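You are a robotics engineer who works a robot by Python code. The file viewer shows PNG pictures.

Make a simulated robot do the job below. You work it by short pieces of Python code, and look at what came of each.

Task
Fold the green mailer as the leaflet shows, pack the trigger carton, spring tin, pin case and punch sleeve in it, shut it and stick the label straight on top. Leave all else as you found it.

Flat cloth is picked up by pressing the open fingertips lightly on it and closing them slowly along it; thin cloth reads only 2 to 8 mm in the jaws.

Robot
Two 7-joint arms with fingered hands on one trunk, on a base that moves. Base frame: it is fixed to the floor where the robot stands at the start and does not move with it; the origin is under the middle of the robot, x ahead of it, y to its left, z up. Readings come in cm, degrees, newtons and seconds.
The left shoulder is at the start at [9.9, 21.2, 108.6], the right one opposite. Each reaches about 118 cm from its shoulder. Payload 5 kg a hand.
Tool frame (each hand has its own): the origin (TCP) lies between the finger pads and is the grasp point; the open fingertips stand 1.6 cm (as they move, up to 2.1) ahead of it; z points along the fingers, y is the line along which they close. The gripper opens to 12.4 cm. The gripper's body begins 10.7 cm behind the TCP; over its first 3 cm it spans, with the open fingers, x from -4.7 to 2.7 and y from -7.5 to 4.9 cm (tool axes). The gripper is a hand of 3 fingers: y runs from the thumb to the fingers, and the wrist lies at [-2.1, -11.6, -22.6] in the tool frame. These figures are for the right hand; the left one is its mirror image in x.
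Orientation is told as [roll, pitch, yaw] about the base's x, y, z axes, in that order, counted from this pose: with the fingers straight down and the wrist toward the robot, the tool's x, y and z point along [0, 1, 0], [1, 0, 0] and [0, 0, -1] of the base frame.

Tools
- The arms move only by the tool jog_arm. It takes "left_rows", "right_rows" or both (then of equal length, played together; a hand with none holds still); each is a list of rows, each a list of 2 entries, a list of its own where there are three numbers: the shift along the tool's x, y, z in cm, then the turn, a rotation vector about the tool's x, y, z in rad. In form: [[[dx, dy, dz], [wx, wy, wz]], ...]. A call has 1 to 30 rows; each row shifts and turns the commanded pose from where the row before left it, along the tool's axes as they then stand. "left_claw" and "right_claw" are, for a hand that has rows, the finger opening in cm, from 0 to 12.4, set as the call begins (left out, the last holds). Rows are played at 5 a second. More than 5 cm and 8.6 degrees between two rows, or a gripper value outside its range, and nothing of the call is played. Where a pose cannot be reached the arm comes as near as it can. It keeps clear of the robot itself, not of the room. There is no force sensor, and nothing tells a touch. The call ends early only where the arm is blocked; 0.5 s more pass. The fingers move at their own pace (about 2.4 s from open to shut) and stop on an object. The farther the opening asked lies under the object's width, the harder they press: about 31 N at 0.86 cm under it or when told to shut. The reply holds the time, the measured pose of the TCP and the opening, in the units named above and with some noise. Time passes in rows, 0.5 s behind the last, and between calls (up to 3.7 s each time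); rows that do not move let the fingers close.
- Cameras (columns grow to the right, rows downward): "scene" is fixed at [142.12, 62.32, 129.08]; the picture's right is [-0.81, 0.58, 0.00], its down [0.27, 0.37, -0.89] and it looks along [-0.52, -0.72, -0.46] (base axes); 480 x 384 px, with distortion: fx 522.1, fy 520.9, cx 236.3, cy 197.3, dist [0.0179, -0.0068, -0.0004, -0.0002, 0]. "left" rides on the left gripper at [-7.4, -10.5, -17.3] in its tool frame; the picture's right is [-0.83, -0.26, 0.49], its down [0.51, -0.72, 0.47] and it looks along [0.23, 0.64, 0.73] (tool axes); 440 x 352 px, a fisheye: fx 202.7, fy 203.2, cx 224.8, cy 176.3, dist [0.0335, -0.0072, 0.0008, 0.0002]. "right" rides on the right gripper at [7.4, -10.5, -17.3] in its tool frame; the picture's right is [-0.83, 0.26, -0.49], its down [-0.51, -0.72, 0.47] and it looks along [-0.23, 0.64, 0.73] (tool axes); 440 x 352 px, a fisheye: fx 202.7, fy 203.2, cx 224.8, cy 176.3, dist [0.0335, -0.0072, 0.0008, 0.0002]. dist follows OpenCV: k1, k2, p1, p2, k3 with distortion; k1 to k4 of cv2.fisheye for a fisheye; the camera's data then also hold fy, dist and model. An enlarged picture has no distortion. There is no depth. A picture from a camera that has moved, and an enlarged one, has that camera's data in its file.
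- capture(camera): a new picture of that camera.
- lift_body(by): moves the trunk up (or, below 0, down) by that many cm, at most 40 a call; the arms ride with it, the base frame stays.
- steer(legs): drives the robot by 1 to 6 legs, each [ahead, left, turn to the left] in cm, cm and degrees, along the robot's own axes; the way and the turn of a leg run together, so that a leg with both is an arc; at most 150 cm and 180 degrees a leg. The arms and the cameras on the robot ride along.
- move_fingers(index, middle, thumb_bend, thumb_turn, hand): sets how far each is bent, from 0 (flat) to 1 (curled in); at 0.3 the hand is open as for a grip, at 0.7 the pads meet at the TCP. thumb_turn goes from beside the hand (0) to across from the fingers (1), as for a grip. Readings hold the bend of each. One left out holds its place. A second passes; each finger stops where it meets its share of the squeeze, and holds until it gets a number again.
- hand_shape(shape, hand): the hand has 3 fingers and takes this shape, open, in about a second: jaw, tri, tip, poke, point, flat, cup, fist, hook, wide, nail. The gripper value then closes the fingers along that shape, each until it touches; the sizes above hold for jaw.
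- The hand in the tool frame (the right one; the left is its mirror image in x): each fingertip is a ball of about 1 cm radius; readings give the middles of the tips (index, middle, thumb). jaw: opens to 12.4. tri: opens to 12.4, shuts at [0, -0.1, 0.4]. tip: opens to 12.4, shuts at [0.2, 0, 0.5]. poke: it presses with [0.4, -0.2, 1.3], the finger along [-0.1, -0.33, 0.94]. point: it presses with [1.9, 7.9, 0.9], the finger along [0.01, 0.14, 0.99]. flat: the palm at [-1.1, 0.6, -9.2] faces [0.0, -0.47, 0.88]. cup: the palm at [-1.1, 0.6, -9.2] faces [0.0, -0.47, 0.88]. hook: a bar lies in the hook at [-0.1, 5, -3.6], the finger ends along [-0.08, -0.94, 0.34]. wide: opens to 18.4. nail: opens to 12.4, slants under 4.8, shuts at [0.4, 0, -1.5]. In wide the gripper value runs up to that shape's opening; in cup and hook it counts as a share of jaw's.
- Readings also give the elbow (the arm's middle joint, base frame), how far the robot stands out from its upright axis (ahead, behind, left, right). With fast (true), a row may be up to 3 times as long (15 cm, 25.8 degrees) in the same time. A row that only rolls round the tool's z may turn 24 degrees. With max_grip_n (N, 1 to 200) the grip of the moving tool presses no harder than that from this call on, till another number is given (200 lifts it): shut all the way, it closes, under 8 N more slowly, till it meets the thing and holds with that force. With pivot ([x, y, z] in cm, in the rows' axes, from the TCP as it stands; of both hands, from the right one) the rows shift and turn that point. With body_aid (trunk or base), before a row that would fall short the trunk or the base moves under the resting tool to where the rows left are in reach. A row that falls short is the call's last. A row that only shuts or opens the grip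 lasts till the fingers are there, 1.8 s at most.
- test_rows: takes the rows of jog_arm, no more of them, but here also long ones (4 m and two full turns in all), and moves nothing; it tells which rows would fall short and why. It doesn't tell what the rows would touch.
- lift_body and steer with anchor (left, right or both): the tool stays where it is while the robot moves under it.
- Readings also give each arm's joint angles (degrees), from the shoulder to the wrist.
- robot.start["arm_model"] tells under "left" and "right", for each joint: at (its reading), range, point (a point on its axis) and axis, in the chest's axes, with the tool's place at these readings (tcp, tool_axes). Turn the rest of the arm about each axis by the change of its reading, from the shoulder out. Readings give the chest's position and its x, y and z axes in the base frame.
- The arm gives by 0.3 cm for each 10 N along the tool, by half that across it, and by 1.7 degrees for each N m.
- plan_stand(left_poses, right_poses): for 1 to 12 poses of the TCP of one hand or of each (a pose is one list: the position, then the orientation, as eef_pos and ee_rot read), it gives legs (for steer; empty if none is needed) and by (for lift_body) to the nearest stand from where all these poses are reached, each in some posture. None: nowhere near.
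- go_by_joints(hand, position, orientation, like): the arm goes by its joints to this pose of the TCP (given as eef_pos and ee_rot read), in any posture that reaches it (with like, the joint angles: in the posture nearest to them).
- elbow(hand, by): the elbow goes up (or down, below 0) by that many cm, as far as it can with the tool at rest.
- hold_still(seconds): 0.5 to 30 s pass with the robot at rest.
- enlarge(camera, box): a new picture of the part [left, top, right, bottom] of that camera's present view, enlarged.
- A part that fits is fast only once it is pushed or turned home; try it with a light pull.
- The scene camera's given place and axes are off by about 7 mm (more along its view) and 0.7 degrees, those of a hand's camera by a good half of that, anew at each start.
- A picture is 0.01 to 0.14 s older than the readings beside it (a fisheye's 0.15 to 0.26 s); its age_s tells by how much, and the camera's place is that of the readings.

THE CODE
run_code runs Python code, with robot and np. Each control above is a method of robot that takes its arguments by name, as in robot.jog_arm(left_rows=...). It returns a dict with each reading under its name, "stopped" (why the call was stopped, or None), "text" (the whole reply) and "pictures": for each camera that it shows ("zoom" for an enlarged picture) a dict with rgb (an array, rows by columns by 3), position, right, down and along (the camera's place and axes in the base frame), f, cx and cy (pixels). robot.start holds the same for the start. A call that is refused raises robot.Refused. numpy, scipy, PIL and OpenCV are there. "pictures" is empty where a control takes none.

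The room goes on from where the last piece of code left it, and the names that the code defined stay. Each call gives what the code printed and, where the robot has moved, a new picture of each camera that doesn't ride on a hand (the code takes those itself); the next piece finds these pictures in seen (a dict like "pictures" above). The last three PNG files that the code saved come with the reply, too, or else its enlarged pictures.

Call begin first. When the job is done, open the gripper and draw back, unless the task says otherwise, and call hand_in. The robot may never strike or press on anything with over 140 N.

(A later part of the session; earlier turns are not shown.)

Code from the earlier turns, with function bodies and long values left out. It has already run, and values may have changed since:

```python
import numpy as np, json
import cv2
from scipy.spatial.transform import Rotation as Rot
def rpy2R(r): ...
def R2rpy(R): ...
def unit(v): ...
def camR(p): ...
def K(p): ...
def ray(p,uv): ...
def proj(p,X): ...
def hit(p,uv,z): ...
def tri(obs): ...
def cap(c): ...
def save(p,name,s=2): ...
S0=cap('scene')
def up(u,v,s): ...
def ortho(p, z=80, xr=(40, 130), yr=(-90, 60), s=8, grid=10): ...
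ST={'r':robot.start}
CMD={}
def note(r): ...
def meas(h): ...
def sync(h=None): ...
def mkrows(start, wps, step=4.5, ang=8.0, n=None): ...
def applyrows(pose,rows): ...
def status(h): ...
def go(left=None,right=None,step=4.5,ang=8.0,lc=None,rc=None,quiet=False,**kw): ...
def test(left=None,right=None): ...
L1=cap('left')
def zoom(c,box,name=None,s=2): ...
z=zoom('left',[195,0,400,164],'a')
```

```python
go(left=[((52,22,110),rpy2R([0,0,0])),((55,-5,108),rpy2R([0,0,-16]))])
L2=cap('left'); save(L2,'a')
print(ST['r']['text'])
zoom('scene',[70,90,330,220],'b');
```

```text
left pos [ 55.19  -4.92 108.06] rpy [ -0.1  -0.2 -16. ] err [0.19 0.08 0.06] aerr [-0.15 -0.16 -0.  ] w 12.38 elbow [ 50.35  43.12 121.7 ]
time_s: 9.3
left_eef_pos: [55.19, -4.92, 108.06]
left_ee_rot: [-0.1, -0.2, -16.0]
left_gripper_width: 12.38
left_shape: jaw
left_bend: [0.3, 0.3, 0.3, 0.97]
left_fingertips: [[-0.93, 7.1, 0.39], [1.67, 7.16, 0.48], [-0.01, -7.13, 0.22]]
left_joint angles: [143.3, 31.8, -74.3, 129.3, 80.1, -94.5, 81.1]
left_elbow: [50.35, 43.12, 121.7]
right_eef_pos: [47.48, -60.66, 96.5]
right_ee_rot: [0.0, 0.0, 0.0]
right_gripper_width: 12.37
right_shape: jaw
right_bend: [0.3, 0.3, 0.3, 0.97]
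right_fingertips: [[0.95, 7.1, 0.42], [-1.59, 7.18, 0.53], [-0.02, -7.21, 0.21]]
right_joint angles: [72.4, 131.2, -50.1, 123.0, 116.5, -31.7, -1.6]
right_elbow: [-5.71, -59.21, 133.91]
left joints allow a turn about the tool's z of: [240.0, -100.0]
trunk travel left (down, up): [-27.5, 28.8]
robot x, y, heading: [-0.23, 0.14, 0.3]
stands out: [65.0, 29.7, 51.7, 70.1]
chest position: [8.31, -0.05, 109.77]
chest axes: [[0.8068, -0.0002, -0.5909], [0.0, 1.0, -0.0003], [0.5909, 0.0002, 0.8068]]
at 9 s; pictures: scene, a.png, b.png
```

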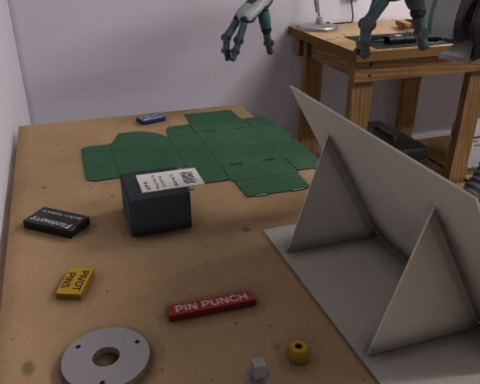

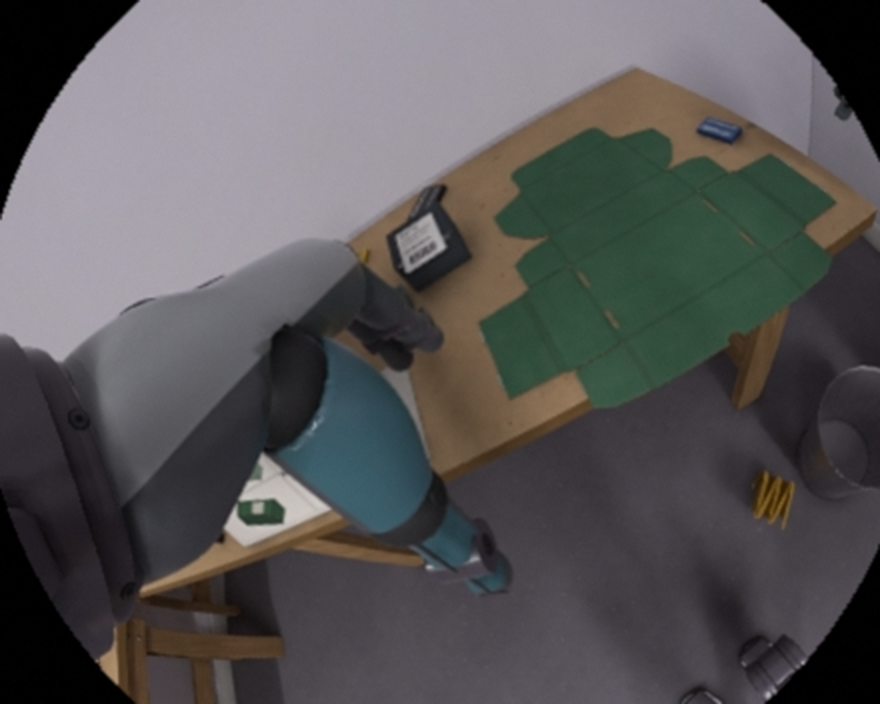

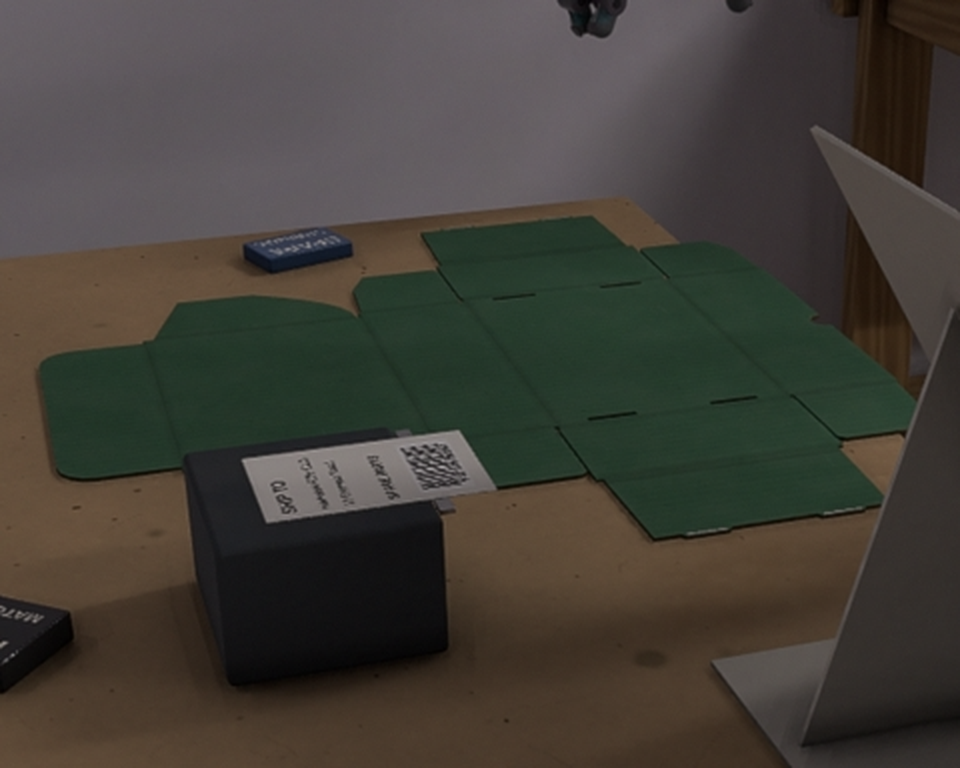

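```python
TH=np.radians(-16.3); T0=np.array([69.6,-37.7,80.0])
def RT(): return Rot.from_euler('z',TH).as_matrix()
def W(u,v=None,w=None):
    a=np.array(u if v is None else [u,v,w],float); return T0+a@RT().T
def Tt(p): return (np.array(p,float)-T0)@RT()
def orthoT(p,w=0.0,ur=(-20,45),vr=(-35,35),s=14,grid=5,gain=1.6,mask=False):
    us=ur[1]-np.arange(int((ur[1]-ur[0])*s))/s; vs=vr[1]-np.arange(int((vr[1]-vr[0])*s))/s
    V,U=np.meshgrid(vs,us)
    P=W(np.stack([U.ravel(),V.ravel(),np.full(U.size,w)],1))
    ps=p if isinstance(p,list) else [p]
    im=np.zeros(U.shape+(3,),np.uint8)
    for q in ps:
        uv=proj(q,P).reshape(U.shape+(2,)).astype(np.float32)
        a=cv2.remap(q['rgb'],uv[...,0],uv[...,1],cv2.INTER_CUBIC)
        H,Wd=q['rgb'].shape[:2]
        m=(uv[...,0]>1)&(uv[...,0]<Wd-2)&(uv[...,1]>1)&(uv[...,1]<H-2)
        im[m]=a[m]
    im=np.clip(im.astype(float)*gain,0,255).astype(np.uint8)
    if grid:
        for x in np.arange(np.ceil(ur[0]/grid)*grid,ur[1]+.01,grid):
            r=int(round((ur[1]-x)*s)); cv2.putText(im,'%g'%x,(2,r-2),0,0.45,(255,255,0),1)
            for y in np.arange(np.ceil(vr[0]/grid)*grid,vr[1]+.01,grid):
                c=int(round((vr[1]-y)*s)); cv2.drawMarker(im,(c,r),(255,255,0),cv2.MARKER_CROSS,5,1)
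        for y in np.arange(np.ceil(vr[0]/grid)*grid,vr[1]+.01,grid):
            c=int(round((vr[1]-y)*s)); cv2.putText(im,'%g'%y,(c+2,12),0,0.45,(255,255,0),1)
    return im
def zat(c,X,half,name=None,s=2,base=None):
    p=base or cap(c); uv=proj(p,X); H,Wd=p['rgb'].shape[:2]
    u=min(max(uv[0],half),Wd-half); v=min(max(uv[1],half),H-half)
    return zoom(c,[u-half,v-half,u+half,v+half],name,s)
zl=[zat('left',W(u,v,0),38,base=L2) for u in (30,15,-3) for v in (-22,0,20)]
save(orthoT(zl),'a',1)
R2=cap('right')
zr=[zat('right',W(u,v,0),45,base=R2) for u in (30,12,-6) for v in (20,0,-20)]
save(orthoT(zr),'b',1)
```

```text
at 9 s; pictures: a.png, b.png
```

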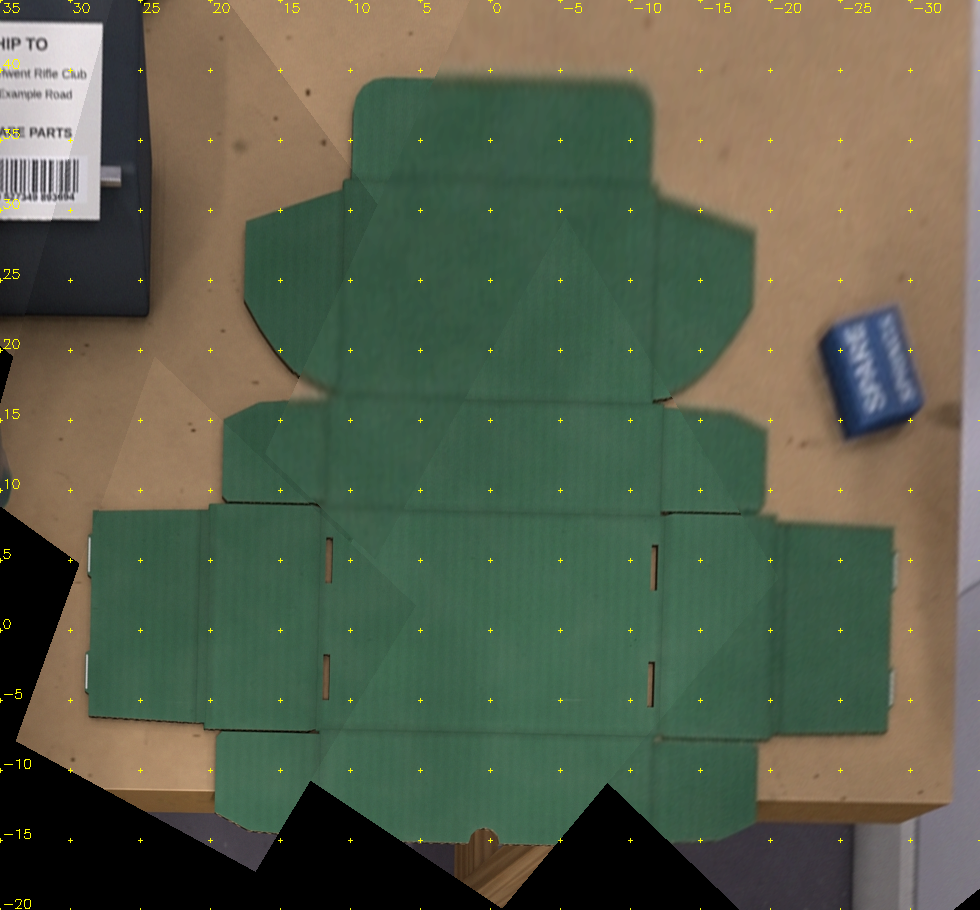

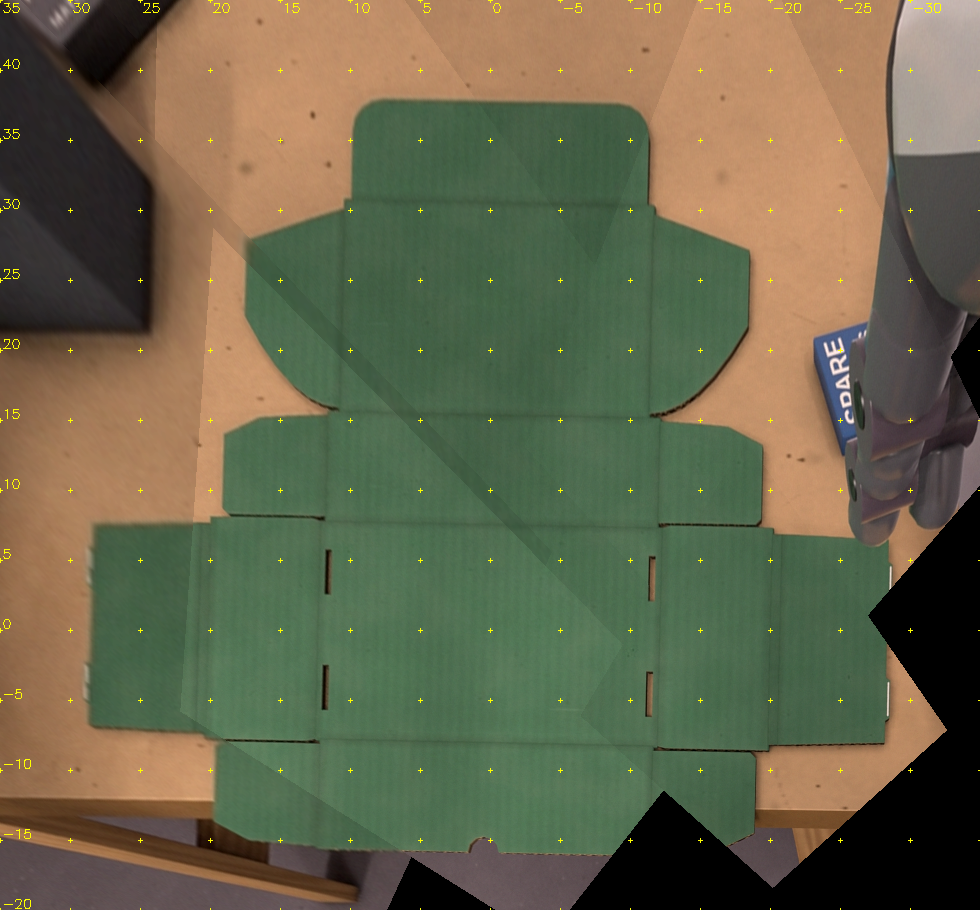

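```python
print('bench corner',[hit(S0,(355,56),z) for z in (80,90,95)], 'bench far',[hit(S0,(290,27),z) for z in (80,90,95)], hit(S0,(479,50),90))
print('wheels',hit(L2,up(775,665,2),5),hit(L2,up(700,700,2),5),'yellow',hit(L2,up(770,505,2),3),'bin',hit(L2,up(835,460,2),0))
go(right=[((47.5,-58,108),rpy2R([0,0,0])),((45,-58,110),rpy2R([0,25,-40]))])
save(cap('right'),'a')
```

```text
bench corner [array([-31.29, -92.01,  80.  ]), array([  4.04, -60.56,  90.  ]), array([ 21.71, -44.84,  95.  ])] bench far [array([ -56.8 , -163.71,   80.  ]), array([ -16.27, -117.65,   90.  ]), array([  4.  , -94.63,  95.  ])] [-38.44 -41.26  90.  ]
wheels [  2.8  -12.17   5.  ] [9.42 7.73 5.  ] yellow [ 35.68 -40.22   3.  ] bin [ 27.99 -64.07  -0.  ]
right pos [ 45.22 -57.94 109.93] rpy [ -0.2  25.1 -40.3] err [ 0.22  0.06 -0.07] aerr [-0.07  0.19 -0.22] w 12.37 elbow [ -1.07 -57.19 138.09]
at 12 s; pictures: scene, a.png
```

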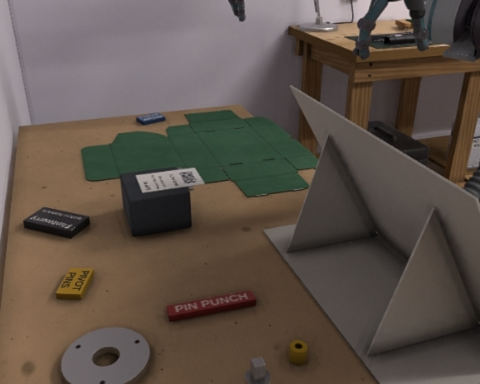

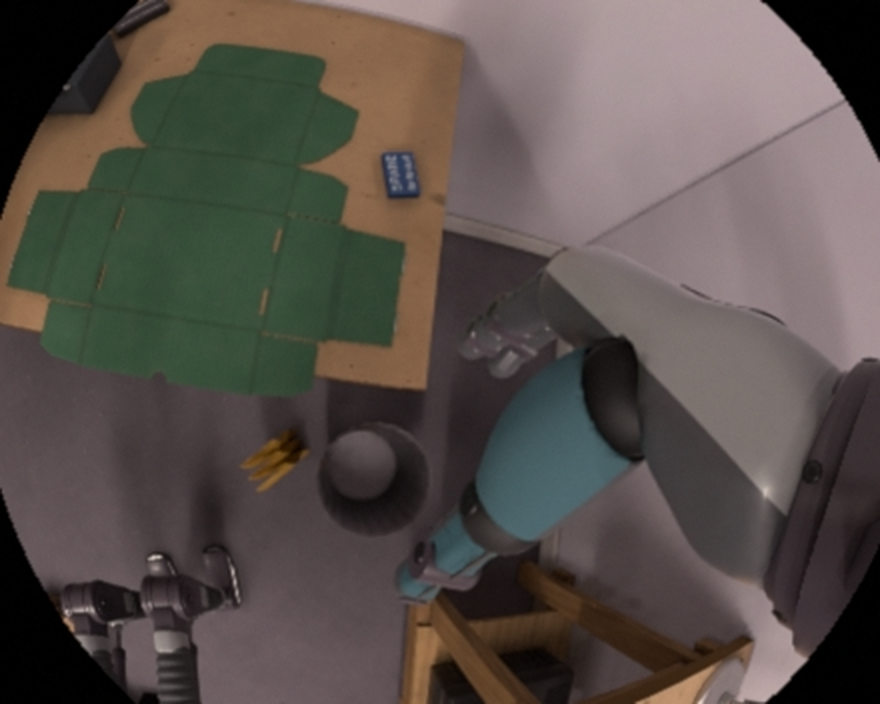

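```python
R3=cap('right')
print('bench far',tri([(R3,up(750,640,2)),(S0,(290,27))]))
for n,uv in [('leg1',(425,600)),('leg2',(527,572)),('toeR',(215,548)),('toeR2',(240,600)),('yel',(285,450)),('bin',(362,465))]:
    X=hit(R3,up(*uv,2),0); print(n,X,Tt(X))
print(Tt([0,0,0]))
print(ST['r']['text'])
```

```text
bench far (array([ -23.59, -124.47,   88.55]), [1.01, 1.01])
leg1 [-27.29 -73.02   0.  ] [-83.08 -61.09 -80.  ]
leg2 [ -31.36 -113.51    0.  ] [ -75.62 -101.1   -80.  ]
toeR [ 8.5  -9.89  0.  ] [-66.45   9.55 -80.  ]
toeR2 [-10.72 -12.41   0.  ] [-84.19   1.73 -80.  ]
yel [ 35.28 -40.16   0.  ] [-32.25 -12.   -80.  ]
bin [ 25.67 -63.1    0.  ] [-35.03 -36.71 -80.  ]
[-77.38  16.65 -80.  ]
time_s: 11.6
left_eef_pos: [55.06, -4.9, 108.01]
left_ee_rot: [-0.1, -0.2, -16.0]
left_gripper_width: 12.38
left_shape: jaw
left_bend: [0.3, 0.3, 0.3, 0.97]
left_fingertips: [[-0.93, 7.1, 0.39], [1.67, 7.16, 0.48], [-0.01, -7.13, 0.22]]
left_joint angles: [143.2, 31.8, -74.4, 129.4, 80.0, -94.5, 81.2]
left_elbow: [50.35, 43.12, 121.7]
right_eef_pos: [45.22, -57.94, 109.93]
right_ee_rot: [-0.2, 25.1, -40.3]
right_gripper_width: 12.37
right_shape: jaw
right_bend: [0.3, 0.3, 0.3, 0.97]
right_fingertips: [[0.95, 7.1, 0.42], [-1.59, 7.18, 0.53], [-0.02, -7.21, 0.21]]
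right_joint angles: [62.5, 132.8, -24.4, 112.9, 119.8, -74.7, 43.2]
right_elbow: [-1.07, -57.19, 138.09]
right joints allow a turn about the tool's z of: [120.0, -120.0]
trunk travel left (down, up): [-27.5, 28.8]
robot x, y, heading: [-0.23, 0.14, 0.3]
stands out: [65.1, 29.7, 51.7, 67.8]
chest position: [8.47, 0.0, 109.72]
chest axes: [[0.8068, -0.0001, -0.5908], [0.0, 1.0, -0.0001], [0.5908, 0.0001, 0.8068]]
at 12 s; pictures: none, as the robot has not moved
```

```python
go(left=((55,20,110),rpy2R([0,0,0])),right=((55,-25,110),rpy2R([0,0,0])))
r=note(robot.steer(legs=[[0,0,-17.0],[0,-15,0]])); sync()
print(r['text'])
print(Tt(list(r['robot x, y, heading'][:2])+[80]))
```

```text
left pos [ 55.03  19.99 110.04] rpy [-0.1 -0.1 -0.2] err [ 0.03 -0.01  0.04] aerr [-0.1 -0.1 -0.2] w 12.38 elbow [ 32.91  62.58 117.14]
right pos [ 55.25 -25.16 110.01] rpy [-0.1 -0.1  0.1] err [ 0.25 -0.16  0.01] aerr [-0.1 -0.1  0.1] w 12.38 elbow [ 11.2  -55.8  141.66]
time_s: 18.0
left_eef_pos: [54.11, -11.59, 110.03]
left_ee_rot: [0.0, -0.1, -17.4]
left_gripper_width: 12.38
left_shape: jaw
left_bend: [0.3, 0.3, 0.3, 0.97]
left_fingertips: [[-0.93, 7.1, 0.39], [1.67, 7.16, 0.48], [-0.01, -7.13, 0.22]]
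left_joint angles: [143.4, 63.2, -69.4, 135.9, 85.9, -98.0, 70.8]
left_elbow: [45.51, 35.39, 116.83]
right_eef_pos: [40.86, -54.6, 109.96]
right_ee_rot: [-0.1, -0.2, -17.2]
right_gripper_width: 12.38
right_shape: jaw
right_bend: [0.3, 0.3, 0.3, 0.97]
right_fingertips: [[0.95, 7.1, 0.42], [-1.59, 7.18, 0.53], [-0.02, -7.21, 0.21]]
right_joint angles: [39.8, 131.9, 19.0, 135.3, 102.2, -51.7, 60.3]
right_elbow: [-10.74, -70.94, 141.68]
trunk travel left (down, up): [-27.5, 28.9]
robot x, y, heading: [-4.35, -14.32, -17.3]
stands out: [64.8, 29.7, 70.5, 65.5]
chest position: [3.45, -16.78, 109.73]
chest axes: [[0.7711, -0.2394, -0.59], [0.2968, 0.9549, 0.0005], [0.5633, -0.1755, 0.8074]]
[-77.54   1.68   0.  ]
at 18 s; pictures: scene
```

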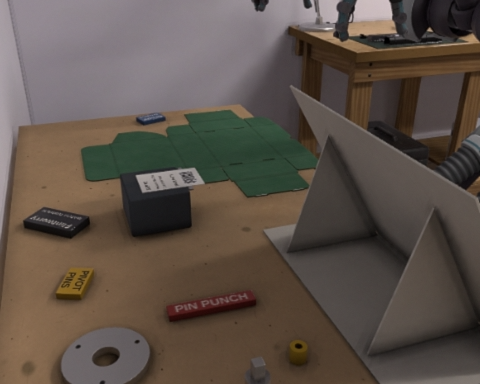

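```python
def Rt(r,p,y): return RT()@rpy2R([r,p,y])
def P(u,v,w,r=0,p=0,y=0): return (W(u,v,w),Rt(r,p,y))
r=note(robot.lift_body(by=15)); sync(); print(r['text'])
go(left=P(-12,22,32),right=P(-12,-22,32))
L3=cap('left');R3=cap('right'); save(L3,'a'); save(R3,'b')
```

```text
time_s: 20.4
left_eef_pos: [54.19, -11.58, 125.11]
left_ee_rot: [0.0, 0.0, -17.5]
left_gripper_width: 12.38
left_shape: jaw
left_bend: [0.3, 0.3, 0.3, 0.97]
left_fingertips: [[-0.93, 7.1, 0.39], [1.67, 7.16, 0.48], [-0.01, -7.13, 0.22]]
left_joint angles: [112.5, 53.9, -43.5, 132.5, 78.6, -112.5, 66.3]
left_elbow: [48.66, 30.32, 122.91]
right_eef_pos: [40.97, -54.53, 124.77]
right_ee_rot: [-0.1, -0.1, -17.2]
right_gripper_width: 12.38
right_shape: jaw
right_bend: [0.3, 0.3, 0.3, 0.97]
right_fingertips: [[0.95, 7.1, 0.42], [-1.59, 7.18, 0.53], [-0.02, -7.21, 0.21]]
right_joint angles: [26.2, 130.1, 23.8, 131.9, 100.7, -54.4, 60.0]
right_elbow: [-10.12, -72.17, 154.74]
trunk travel left (down, up): [-42.5, 13.9]
robot x, y, heading: [-4.34, -14.33, -17.3]
stands out: [64.9, 26.1, 67.4, 66.4]
chest position: [0.96, -15.81, 123.87]
chest axes: [[0.8436, -0.262, -0.4687], [0.2967, 0.955, 0.0001], [0.4476, -0.1391, 0.8834]]
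left pos [ 64.43 -12.9  111.85] rpy [ -0.3   0.  -16.3] err [ 0.17  0.32 -0.15] aerr [-0.29  0.08  0.  ] w 12.39 elbow [ 46.41  33.18 118.49]
right pos [ 51.78 -55.37 112.04] rpy [  0.2   0.  -16.2] err [-0.13  0.08  0.04] aerr [ 0.19 -0.06  0.1 ] w 12.38 elbow [  4.54 -73.96 151.91]
at 23 s; pictures: scene, a.png, b.png
```

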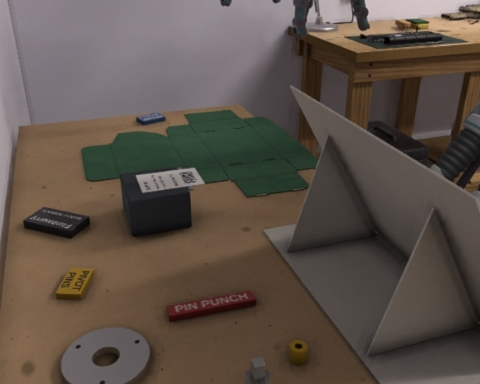

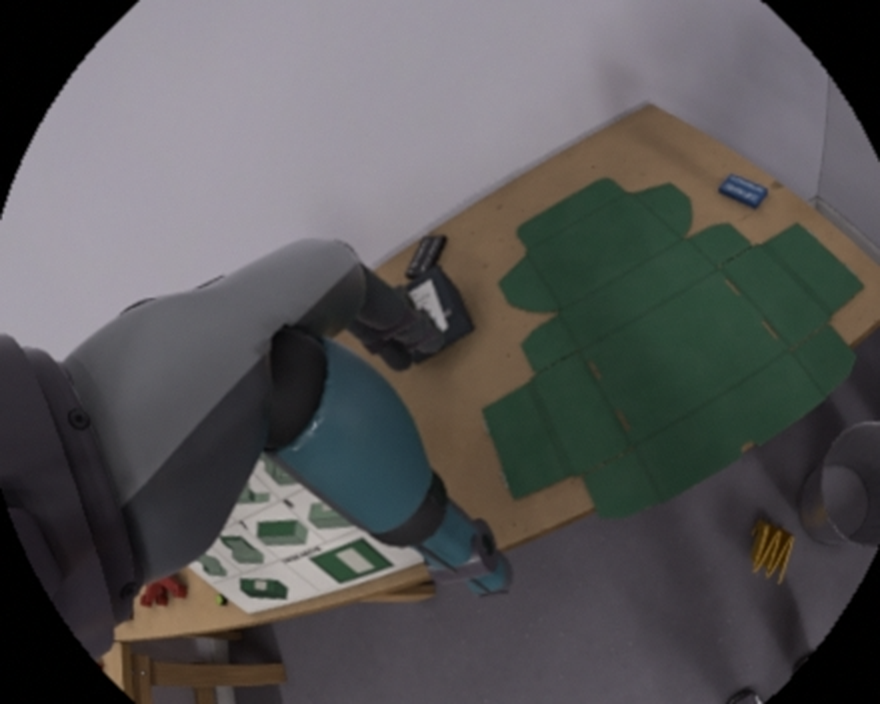

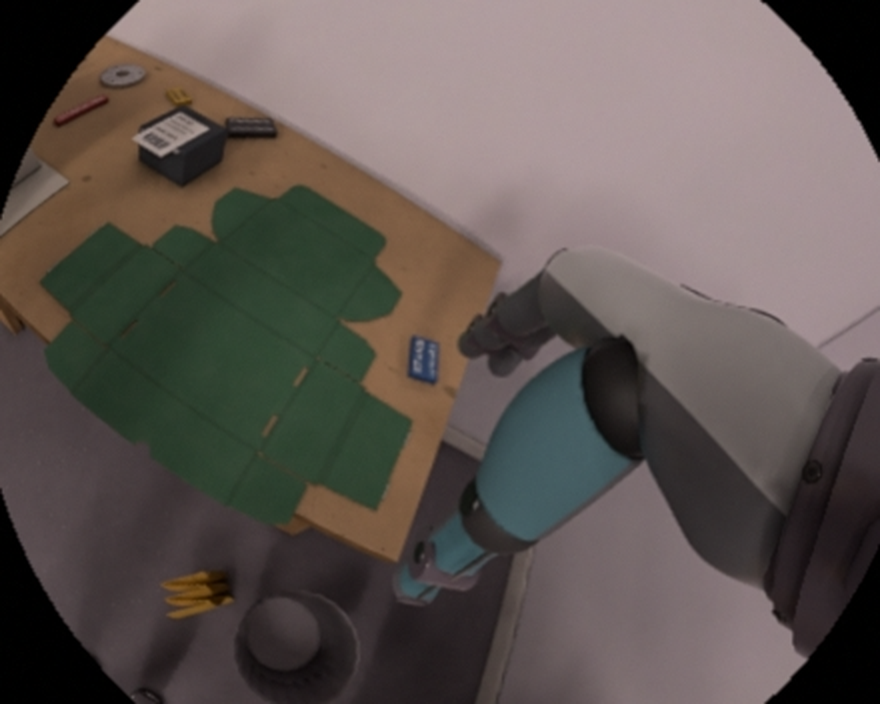

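```python
FE=[(4.6,11.55),(-3.7,11.75),(4.1,-11.6),(-4.2,-11.4),(30.9,10.4),(30.5,-11.8),(8,20.3),(7.3,-20.3),(37.5,12.8),(12.4,-21.5),(15.8,11.3),(15.5,-11.6),(-7.6,12.3),(-8,-11.8)]
VIEWS=[]
def collect(c,half=37):
    b=cap(c); out={}
    H,Wd=b['rgb'].shape[:2]
    for i,(u,v) in enumerate(FE):
        uv=proj(b,W(u,v,0))
        if not(half<uv[0]<Wd-half and half<uv[1]<H-half): continue
        if c!='scene' and np.hypot(uv[0]-224,uv[1]-176)>190: continue
        try: out[i]=zoom(c,[uv[0]-half,uv[1]-half,uv[0]+half,uv[1]+half])
        except Exception as e: print(e)
    VIEWS.append((c,out)); print(c,list(out))
collect('left');collect('right');collect('scene',40)
for lp,rp in [(P(-3,20,18,0,15,-15),P(-3,-20,18,0,15,15)),
              (P(10,18,22,0,25,10),P(10,-18,22,0,25,-10)),
              (P(-12,16,14,0,-10,0),P(-12,-16,14,0,-10,0)),
              (P(5,18,20,-15,0,-50),P(5,-18,20,15,0,50))]:
    r=robot.test_rows(left_rows=mkrows(CMD['left'],[lp],n=[1]),right_rows=mkrows(CMD['right'],[rp],n=[1]))
    print(r['text'][:200])
```

```text
left [0, 1, 2, 3, 4, 5, 6, 7, 8, 9, 10, 11, 12, 13]
right [0, 1, 2, 3, 4, 5, 6, 7, 8, 9, 10, 11, 12, 13]
scene [0, 1, 2, 3, 4, 5, 6, 7, 8, 9, 10, 11, 12, 13]
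every row is in reach
left fingertips at the last pose, as now bent (base frame): [[77.6, -21.8, 95.8], [78.9, -19.7, 95.7], [66.3, -13.9, 99.7]]
right fingertips at the last pose, as now bent (base f
right hand would fall short: row 1 (row 1: joint 2 at its end (1 is at the shoulder); short by 0.5 cm and 0.0 degrees; another posture of the arm reaches the last pose; with body_aid the robot looks f
every row is in reach
left fingertips at the last pose, as now bent (base frame): [[69.0, -21.7, 94.9], [69.8, -19.3, 94.8], [55.7, -16.9, 92.6]]
right fingertips at the last pose, as now bent (base f
every row is in reach
left fingertips at the last pose, as now bent (base frame): [[81.4, -28.6, 99.9], [83.6, -27.7, 99.2], [76.4, -15.1, 99.8]]
right fingertips at the last pose, as now bent (base f
at 23 s; pictures: scene, 098_zoom.png, 099_zoom.png, 100_zoom.png
```

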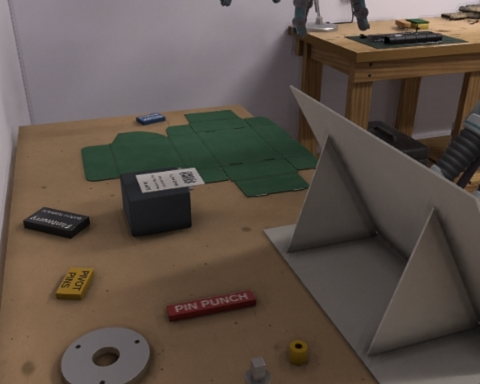

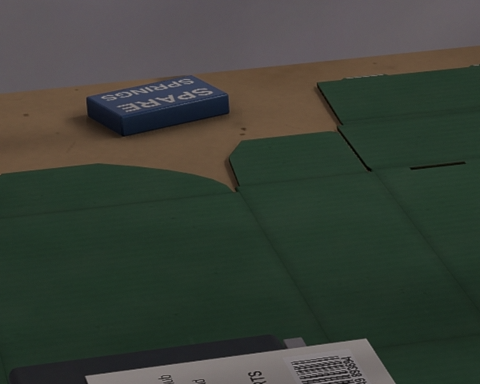

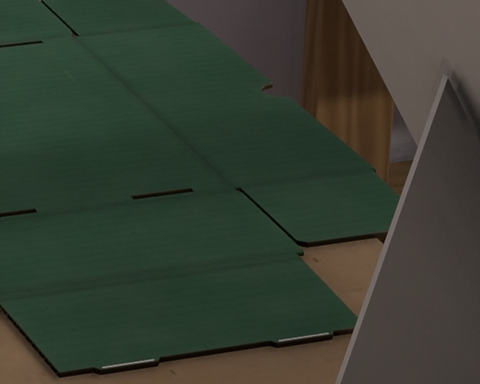

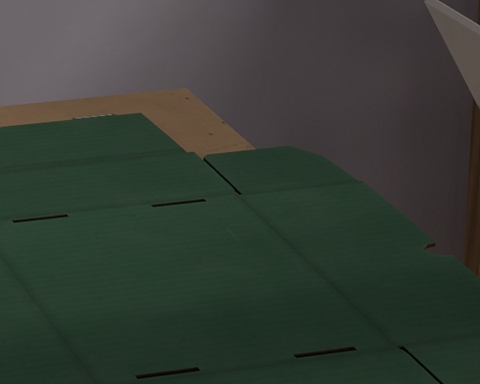

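```python
from scipy.optimize import least_squares
AM=robot.start['arm_model']
def chest():
    r=ST['r']; return np.array(r['chest position']),np.array(r['chest axes']).T
def fk(h,q,pts=False):
    m=AM[h]; R=np.eye(3); t=np.zeros(3); P_=[]
    for i in range(7):
        a=unit(m['axis'][i]); p=np.array(m['point'][i]); P_.append(R@p+t)
        Ri=Rot.from_rotvec(a*np.radians(q[i]-m['at'][i])).as_matrix()
        t=t+R@(p-Ri@p); R=R@Ri
    c,C=chest()
    pos=c+C@(R@np.array(m['tcp'])+t); Rr=C@R@np.array(m['tool_axes']).T
    if pts: return pos,Rr,[c+C@x for x in P_]
    return pos,Rr
for h in ('left','right'):
    p,R,pp=fk(h,ST['r'][h+'_joint angles'],True); print(h,p,R2rpy(R),meas(h)[0],pp[3],ST['r'][h+'_elbow'],ST['r'][h+'_joint angles'])
def ik(h,pose,q0,wq=0.002):
    lo,hi=np.array(AM[h]['range']).T; q0=np.clip(np.array(q0,float),lo+1,hi-1)
    def f(q):
        p,R=fk(h,q); return np.r_[p-pose[0],np.degrees(Rot.from_matrix(R@pose[1].T).as_rotvec())*0.5,wq*(q-q0)]
    s=least_squares(f,q0,bounds=(lo,hi)); return s.x,np.linalg.norm(s.fun[:6])
def postures(h,pose,n=25,seed=0):
    rng=np.random.default_rng(seed); lo,hi=np.array(AM[h]['range']).T; out=[]
    for _ in range(n):
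        q,e=ik(h,pose,rng.uniform(lo,hi))
        if e<0.3:
            mar=np.min(np.minimum(q-lo,hi-q)); out.append((mar,q,Tt(fk(h,q,True)[2][3])))
    out.sort(key=lambda x:-x[0]); return out
for h,pose in (('left',P(0,10,8)),('right',P(0,-10,8))):
    for m,q,e in postures(h,pose)[:10]: print(h,round(m),q.round(),e.round())
```

```text
left [ 64.26 -12.96 111.83] [ -0.4   -0.16 -16.33] [ 64.43 -12.9  111.85] [ 46.36  33.34 118.78] [46.41, 33.18, 118.49] [105.2, 58.8, -58.9, 126.8, 62.9, -93.4, 61.3]
right [ 51.77 -55.43 112.12] [  0.17  -0.02 -16.15] [ 51.78 -55.37 112.04] [  4.28 -74.1  151.81] [4.54, -73.96, 151.91] [-0.1, 133.6, 29.9, 125.4, 80.1, -46.0, 72.8]
left 37 [107.  41. -92. 107.  44. -71.  75.] [-32.  51.  36.]
left 37 [ 99.  41. -81. 107.  41. -76.  70.] [-33.  51.  31.]
left 32 [ 120.   40. -108.  107. -132.   64.  -97.] [-31.  50.  43.]
left 29 [ 81.  36. -58. 107.  32. -86.  57.] [-36.  48.  20.]
left 29 [ 80.  35. -57. 107.  32. -86.  56.] [-36.  47.  20.]
left 29 [ 109.   41.  -94.  107. -135.   70. -104.] [-32.  51.  37.]
left 17 [  83.   36.  -60.  107. -147.   85. -122.] [-36.  48.  21.]
left 8 [ 54. -15.   1. 107. -16. -95.  -4.] [-46.  10.   3.]
left 2 [ 146.   23. -145.  107.   54.  -41.  106.] [-29.  39.  61.]
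left 2 [ -48.  145.   56.  107. -129.   55.  -89.] [-29.  47.  51.]
right 38 [107.  43. -92. 106.  45. -69.  72.] [-34. -50.  36.]
right 38 [100.  42. -82. 106.  42. -74.  68.] [-35. -50.  32.]
right 32 [ 120.   41. -108.  106. -132.   62. -100.] [-33. -49.  43.]
right 32 [ 82.  37. -58. 106.  34. -83.  55.] [-38. -46.  21.]
right 30 [ 79.  36. -55. 106.  33. -85.  53.] [-38. -46.  19.]
right 29 [ 109.   42.  -94.  106. -135.   69. -107.] [-34. -50.  37.]
right 18 [  83.   37.  -59.  106. -146.   83. -125.] [-38. -47.  21.]
right 9 [ 55. -14.   1. 106. -13. -96.  -6.] [-46.  -9.   3.]
right 3 [ -48.  144.   56.  106. -128.   53.  -92.] [-32. -46.  51.]
right 3 [ 145.   25. -144.  106.   53.  -40.  103.] [-30. -39.  61.]
at 23 s; pictures: none, as the robot has not moved
```

```python
def gj(h,pose,like):
    r=note(robot.go_by_joints(hand=h,position=list(map(float,pose[0])),orientation=list(map(float,R2rpy(pose[1]))),like=list(map(float,like))))
    CMD[h]=(np.array(pose[0]),pose[1]); status(h); print(r[h+'_joint angles'])
gj('right',P(-14,-22,34),[105,58,-65,125,60,-90,62])
for lp,rp in [(P(-3,20,18,0,15,-15),P(-3,-20,18,0,15,15)),
              (P(10,18,22,0,20,10),P(10,-18,22,0,20,-10)),
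              (P(-12,16,14,0,-10,0),P(-12,-16,14,0,-10,0)),
              (P(5,18,20,-15,0,-50),P(5,-18,20,15,0,50))]:
    if not go(left=lp,right=rp): break
    print(Tt(ST['r']['left_elbow']),Tt(ST['r']['right_elbow']))
    note(robot.hold_still(seconds=0.7))
    collect('left');collect('right')
save(cap('left'),'a');save(cap('right'),'b')
```

```text
right pos [ 49.89 -54.84 114.05] rpy [ -0.1  -0.2 -16.3] err [-0.1   0.05  0.05] aerr [-0.15 -0.16 -0.  ] w 12.38 elbow [  9.29 -82.82 120.26]
[108.2, 60.9, -58.4, 127.6, 66.8, -93.4, 59.0]
left pos [ 72.47 -17.49  98.15] rpy [ -0.2  14.8 -31.4] err [0.14 0.17 0.15] aerr [-0.27 -0.07 -0.05] w 12.39 elbow [ 50.33  26.13 113.44]
right pos [ 61.4  -56.08  97.79] rpy [ 0.  14.9 -1.4] err [ 0.29 -0.03 -0.21] aerr [-0.  -0.1 -0.1] w 12.38 elbow [ 17.8  -78.51 113.46]
[-36.41  55.86  33.44] [-38.26 -53.71  33.46]
left [0, 1, 2, 3, 4, 5, 6, 7, 8, 9, 10, 11, 12, 13]
right [0, 1, 2, 3, 4, 5, 6, 7, 8, 9, 10, 11, 12, 13]
left pos [ 84.08 -23.17 102.04] rpy [-0.4 20.  -6.3] err [-0.17  0.06  0.04] aerr [-0.37  0.04  0.14] w 12.39 elbow [ 55.54  13.64 116.64]
right pos [ 74.34 -57.67 102.01] rpy [  0.2  20.  -26.3] err [0.19 0.11 0.01] aerr [ 0.17 -0.08 -0.07] w 12.38 elbow [ 29.49 -71.01 116.81]
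[-27.9   45.33  36.64] [-29.15 -43.23  36.81]
left [0, 1, 4, 5, 6, 8, 10, 11, 12]
right [0, 2, 3, 4, 5, 7, 8, 9, 10, 11, 13]
left pos [ 62.45 -18.79  94.21] rpy [ -0.1 -10.2 -16.1] err [-0.12  0.19  0.21] aerr [-0.15 -0.16  0.18] w 12.39 elbow [ 46.    31.71 110.28]
right pos [ 53.32 -49.87  93.97] rpy [  0.   -9.9 -16.2] err [-0.27 -0.18 -0.03] aerr [0.03 0.1  0.1 ] w 12.4 elbow [  9.41 -81.11 111.05]
[-42.13  60.    30.28] [-45.59 -58.56  31.05]
left [0, 1, 2, 3, 4, 5, 6, 7, 8, 9, 10, 11, 12, 13]
right [0, 1, 2, 3, 4, 5, 6, 7, 8, 9, 10, 11, 12, 13]
left pos [ 79.58 -21.51 100.01] rpy [-15.2   0.  -66.3] err [0.13 0.32 0.01] aerr [-0.08  0.18  0.  ] w 12.39 elbow [ 51.83  23.77 114.15]
right pos [ 69.25 -56.38  99.97] rpy [15.2  0.  34. ] err [-0.1  -0.   -0.03] aerr [0.17 0.11 0.3 ] w 12.4 elbow [ 20.82 -76.93 114.22]
[-34.31  54.01  34.15] [-35.81 -51.34  34.22]
left [0, 1, 2, 3, 4, 5, 6, 7, 8, 9, 10, 11, 12, 13]
right [0, 1, 2, 3, 4, 5, 6, 7, 8, 9, 10, 11, 12, 13]
at 41 s; pictures: scene, a.png, b.png
```

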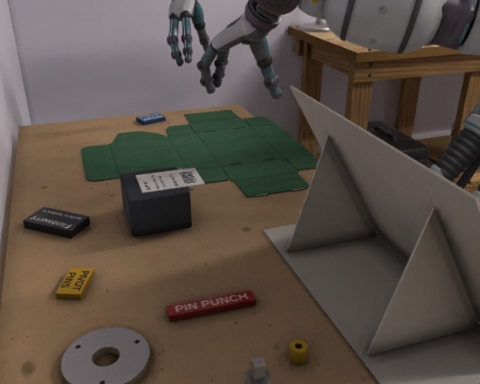

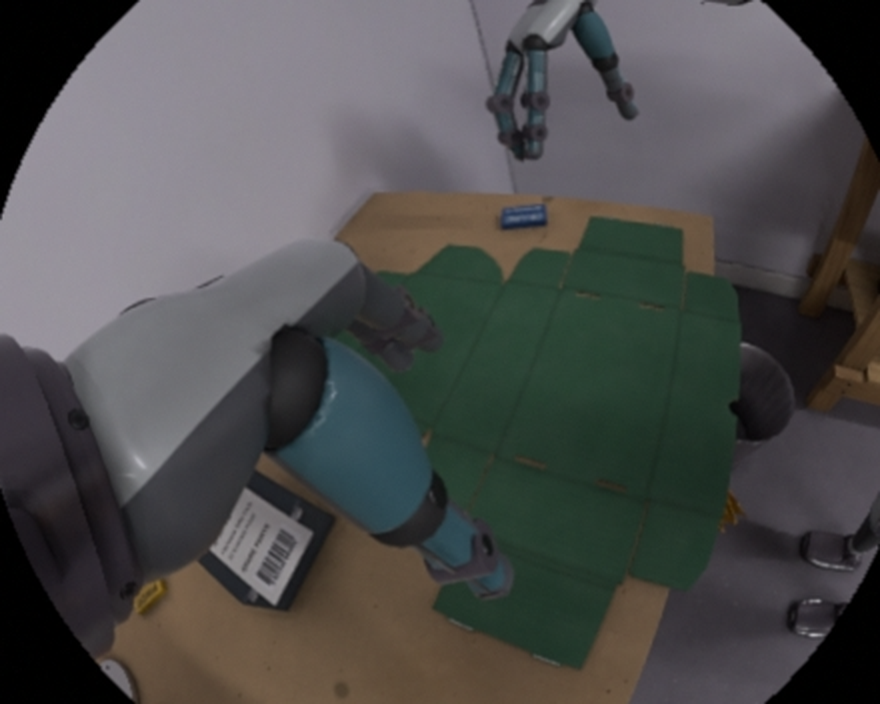

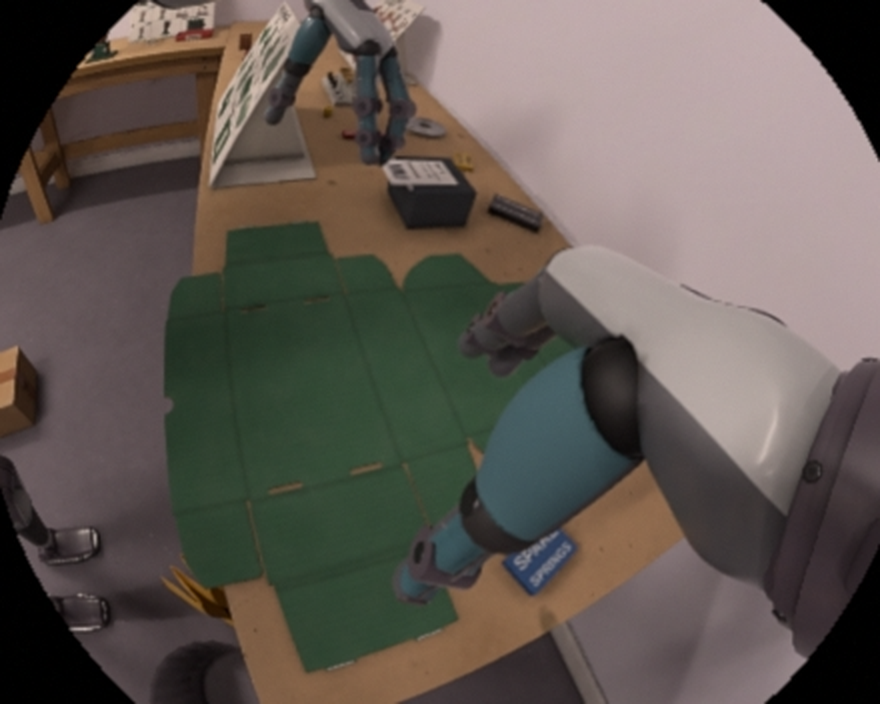

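```python
R4=cap('right');L4=cap('left')
print('leaflet top',Tt(tri([(R4,up(287,5,2)),(S0,(290,86))])[0]),'bottom',Tt(hit(R4,up(212,185,2),80.3)),Tt(hit(R4,up(314,176,2),80.3)))
def patch(p,u,v,h,s=20,w=0.1):
    im=orthoT(p,w,(u-h,u+h),(v-h,v+h),s,0,1.0); return im
def feat(im):
    a=np.log(im.astype(np.float32)+8); return (a-cv2.GaussianBlur(a,(0,0),12)).astype(np.float32)
refs={}
for i,(u,v) in enumerate(FE):
    c,d=VIEWS[1] if v<0 else VIEWS[0]
    refs[i]=patch(d[i],u,v,2.2)
OBS=[]
for k,(c,d) in enumerate(VIEWS):
    for i,p in d.items():
        u,v=FE[i]; im=patch(p,u,v,4.2)
        res=cv2.matchTemplate(feat(im),feat(refs[i]),cv2.TM_CCOEFF_NORMED)
        _,mx,_,loc=cv2.minMaxLoc(res)
        du=-(loc[1]-40)/20; dv=-(loc[0]-40)/20
        if mx>0.45: OBS.append((k,c,i,p,proj(p,W(u+du,v+dv,0.1)),mx))
print(len(OBS))
def corr(p,x):
    q=dict(p); R=camR(p); R2=R@Rot.from_rotvec(np.radians(x[3:6])).as_matrix()
    q['position']=p['position']+R@x[:3]; q['right'],q['down'],q['along']=R2.T; return q
CI={'left':0,'right':1,'scene':2}
rays=[camR(o[3]).T@ray(o[3],o[4]) for o in OBS]
def res(x,full=False):
    out=[]; F=x[20:].reshape(-1,2)
    for o,rc in zip(OBS,rays):
        k,c,i,p=o[:4]; xc=x[6*CI[c]:6*CI[c]+6]; R=camR(p)
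        d=R@Rot.from_rotvec(np.radians(xc[3:])).apply(rc); pos=p['position']+R@xc[:3]
        X=W(F[i,0],F[i,1],x[18]-(x[19] if i in(8,9) else 0))
        t=(X-pos)@d; out.append(X-pos-t*d)
    out=np.array(out)
    if full: return out
    pri=np.r_[x[0:3]/.3,x[3:6]/.3,x[6:9]/.3,x[9:12]/.3,x[12:15]/.6,x[15:18]/.5,(x[19]-.15)/.05]
    return np.r_[out.ravel()/0.08,pri]
x0=np.r_[np.zeros(19),.15,np.array(FE).ravel()]
s=least_squares(res,x0,loss='cauchy'); x=s.x
print(x[:18].reshape(3,6),x[18:20]); e=np.linalg.norm(res(x,True),axis=1); print(np.percentile(e,[25,50,75,90]))
for k in range(len(VIEWS)):
    m=np.array([o[0]==k for o in OBS]); print(k,VIEWS[k][0],m.sum(),np.median(e[m]).round(2),np.median(res(x,True)[m],axis=0))
print(x[20:].reshape(-1,2))
save(np.zeros((8,8,3),np.uint8),'a')
```

```text
leaflet top [ 4.43 42.46 28.38] bottom [-9.12 41.8   0.3 ] [ 9.18 41.52  0.3 ]
125
[[-0.03  0.27  0.01  0.06  0.16 -0.2 ]
 [-0.34 -0.27 -0.09  0.41  0.25  0.07]
 [ 0.72  0.33 -1.24  0.02 -0.08  0.15]] [0.17 0.15]
[0.05 0.08 0.11 0.16]
0 left 12 0.04 [ 0.   -0.02  0.01]
1 right 14 0.05 [-0.   -0.04  0.02]
2 scene 8 0.07 [0.02 0.02 0.01]
3 left 12 0.13 [ 0.07  0.09 -0.02]
4 right 13 0.15 [ 0.1  -0.01  0.07]
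5 left 9 0.1 [-0.06 -0.06  0.  ]
6 right 11 0.04 [-0.   -0.01 -0.03]
7 left 12 0.06 [0.04 0.03 0.01]
8 right 13 0.1 [-0.01  0.09 -0.02]
9 left 10 0.1 [-0.07 -0.05  0.03]
10 right 11 0.07 [-0.05 -0.03 -0.03]
[[  4.36  11.55]
 [ -3.91  11.72]
 [  4.64 -11.21]
 [ -3.7  -11.02]
 [ 30.6   10.36]
 [ 31.47 -11.35]
 [  7.75  20.21]
 [  7.93 -19.94]
 [ 37.38  12.78]
 [ 13.2  -21.16]
 [ 15.58  11.25]
 [ 16.22 -11.21]
 [ -7.77  12.25]
 [ -7.49 -11.46]]
at 41 s; pictures: a.png
```

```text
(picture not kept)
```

```python
CAL={c:x[6*i:6*i+6].copy() for c,i in CI.items()}
def cap(c): return corr(robot.capture(camera=c)['pictures'][c],CAL[c])
def zoom(c,box,name=None,s=2):
    p=corr(robot.enlarge(camera=c,box=[int(b) for b in box])['pictures']['zoom'],CAL[c])
    if name: save(p,name,s)
    return p
pl=[corr(p,CAL['left']) for p in VIEWS[0][1].values()]
pr=[corr(p,CAL['right']) for p in VIEWS[1][1].values()]
pl2=[corr(p,CAL['left']) for p in VIEWS[3][1].values()]
save(orthoT([corr(L3,CAL['left'])]+pl,w=0.17,ur=(-18,41),vr=(-2,32),s=22),'a',1)
save(orthoT([corr(R3,CAL['right'])]+pr,w=0.17,ur=(-18,41),vr=(-35,2),s=22),'b',1)
b=cap('left'); zat('left',meas('right')[0]+[0,0,3],50,'c',base=b);
```

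```text
at 41 s; pictures: a.png, b.png, c.png
```

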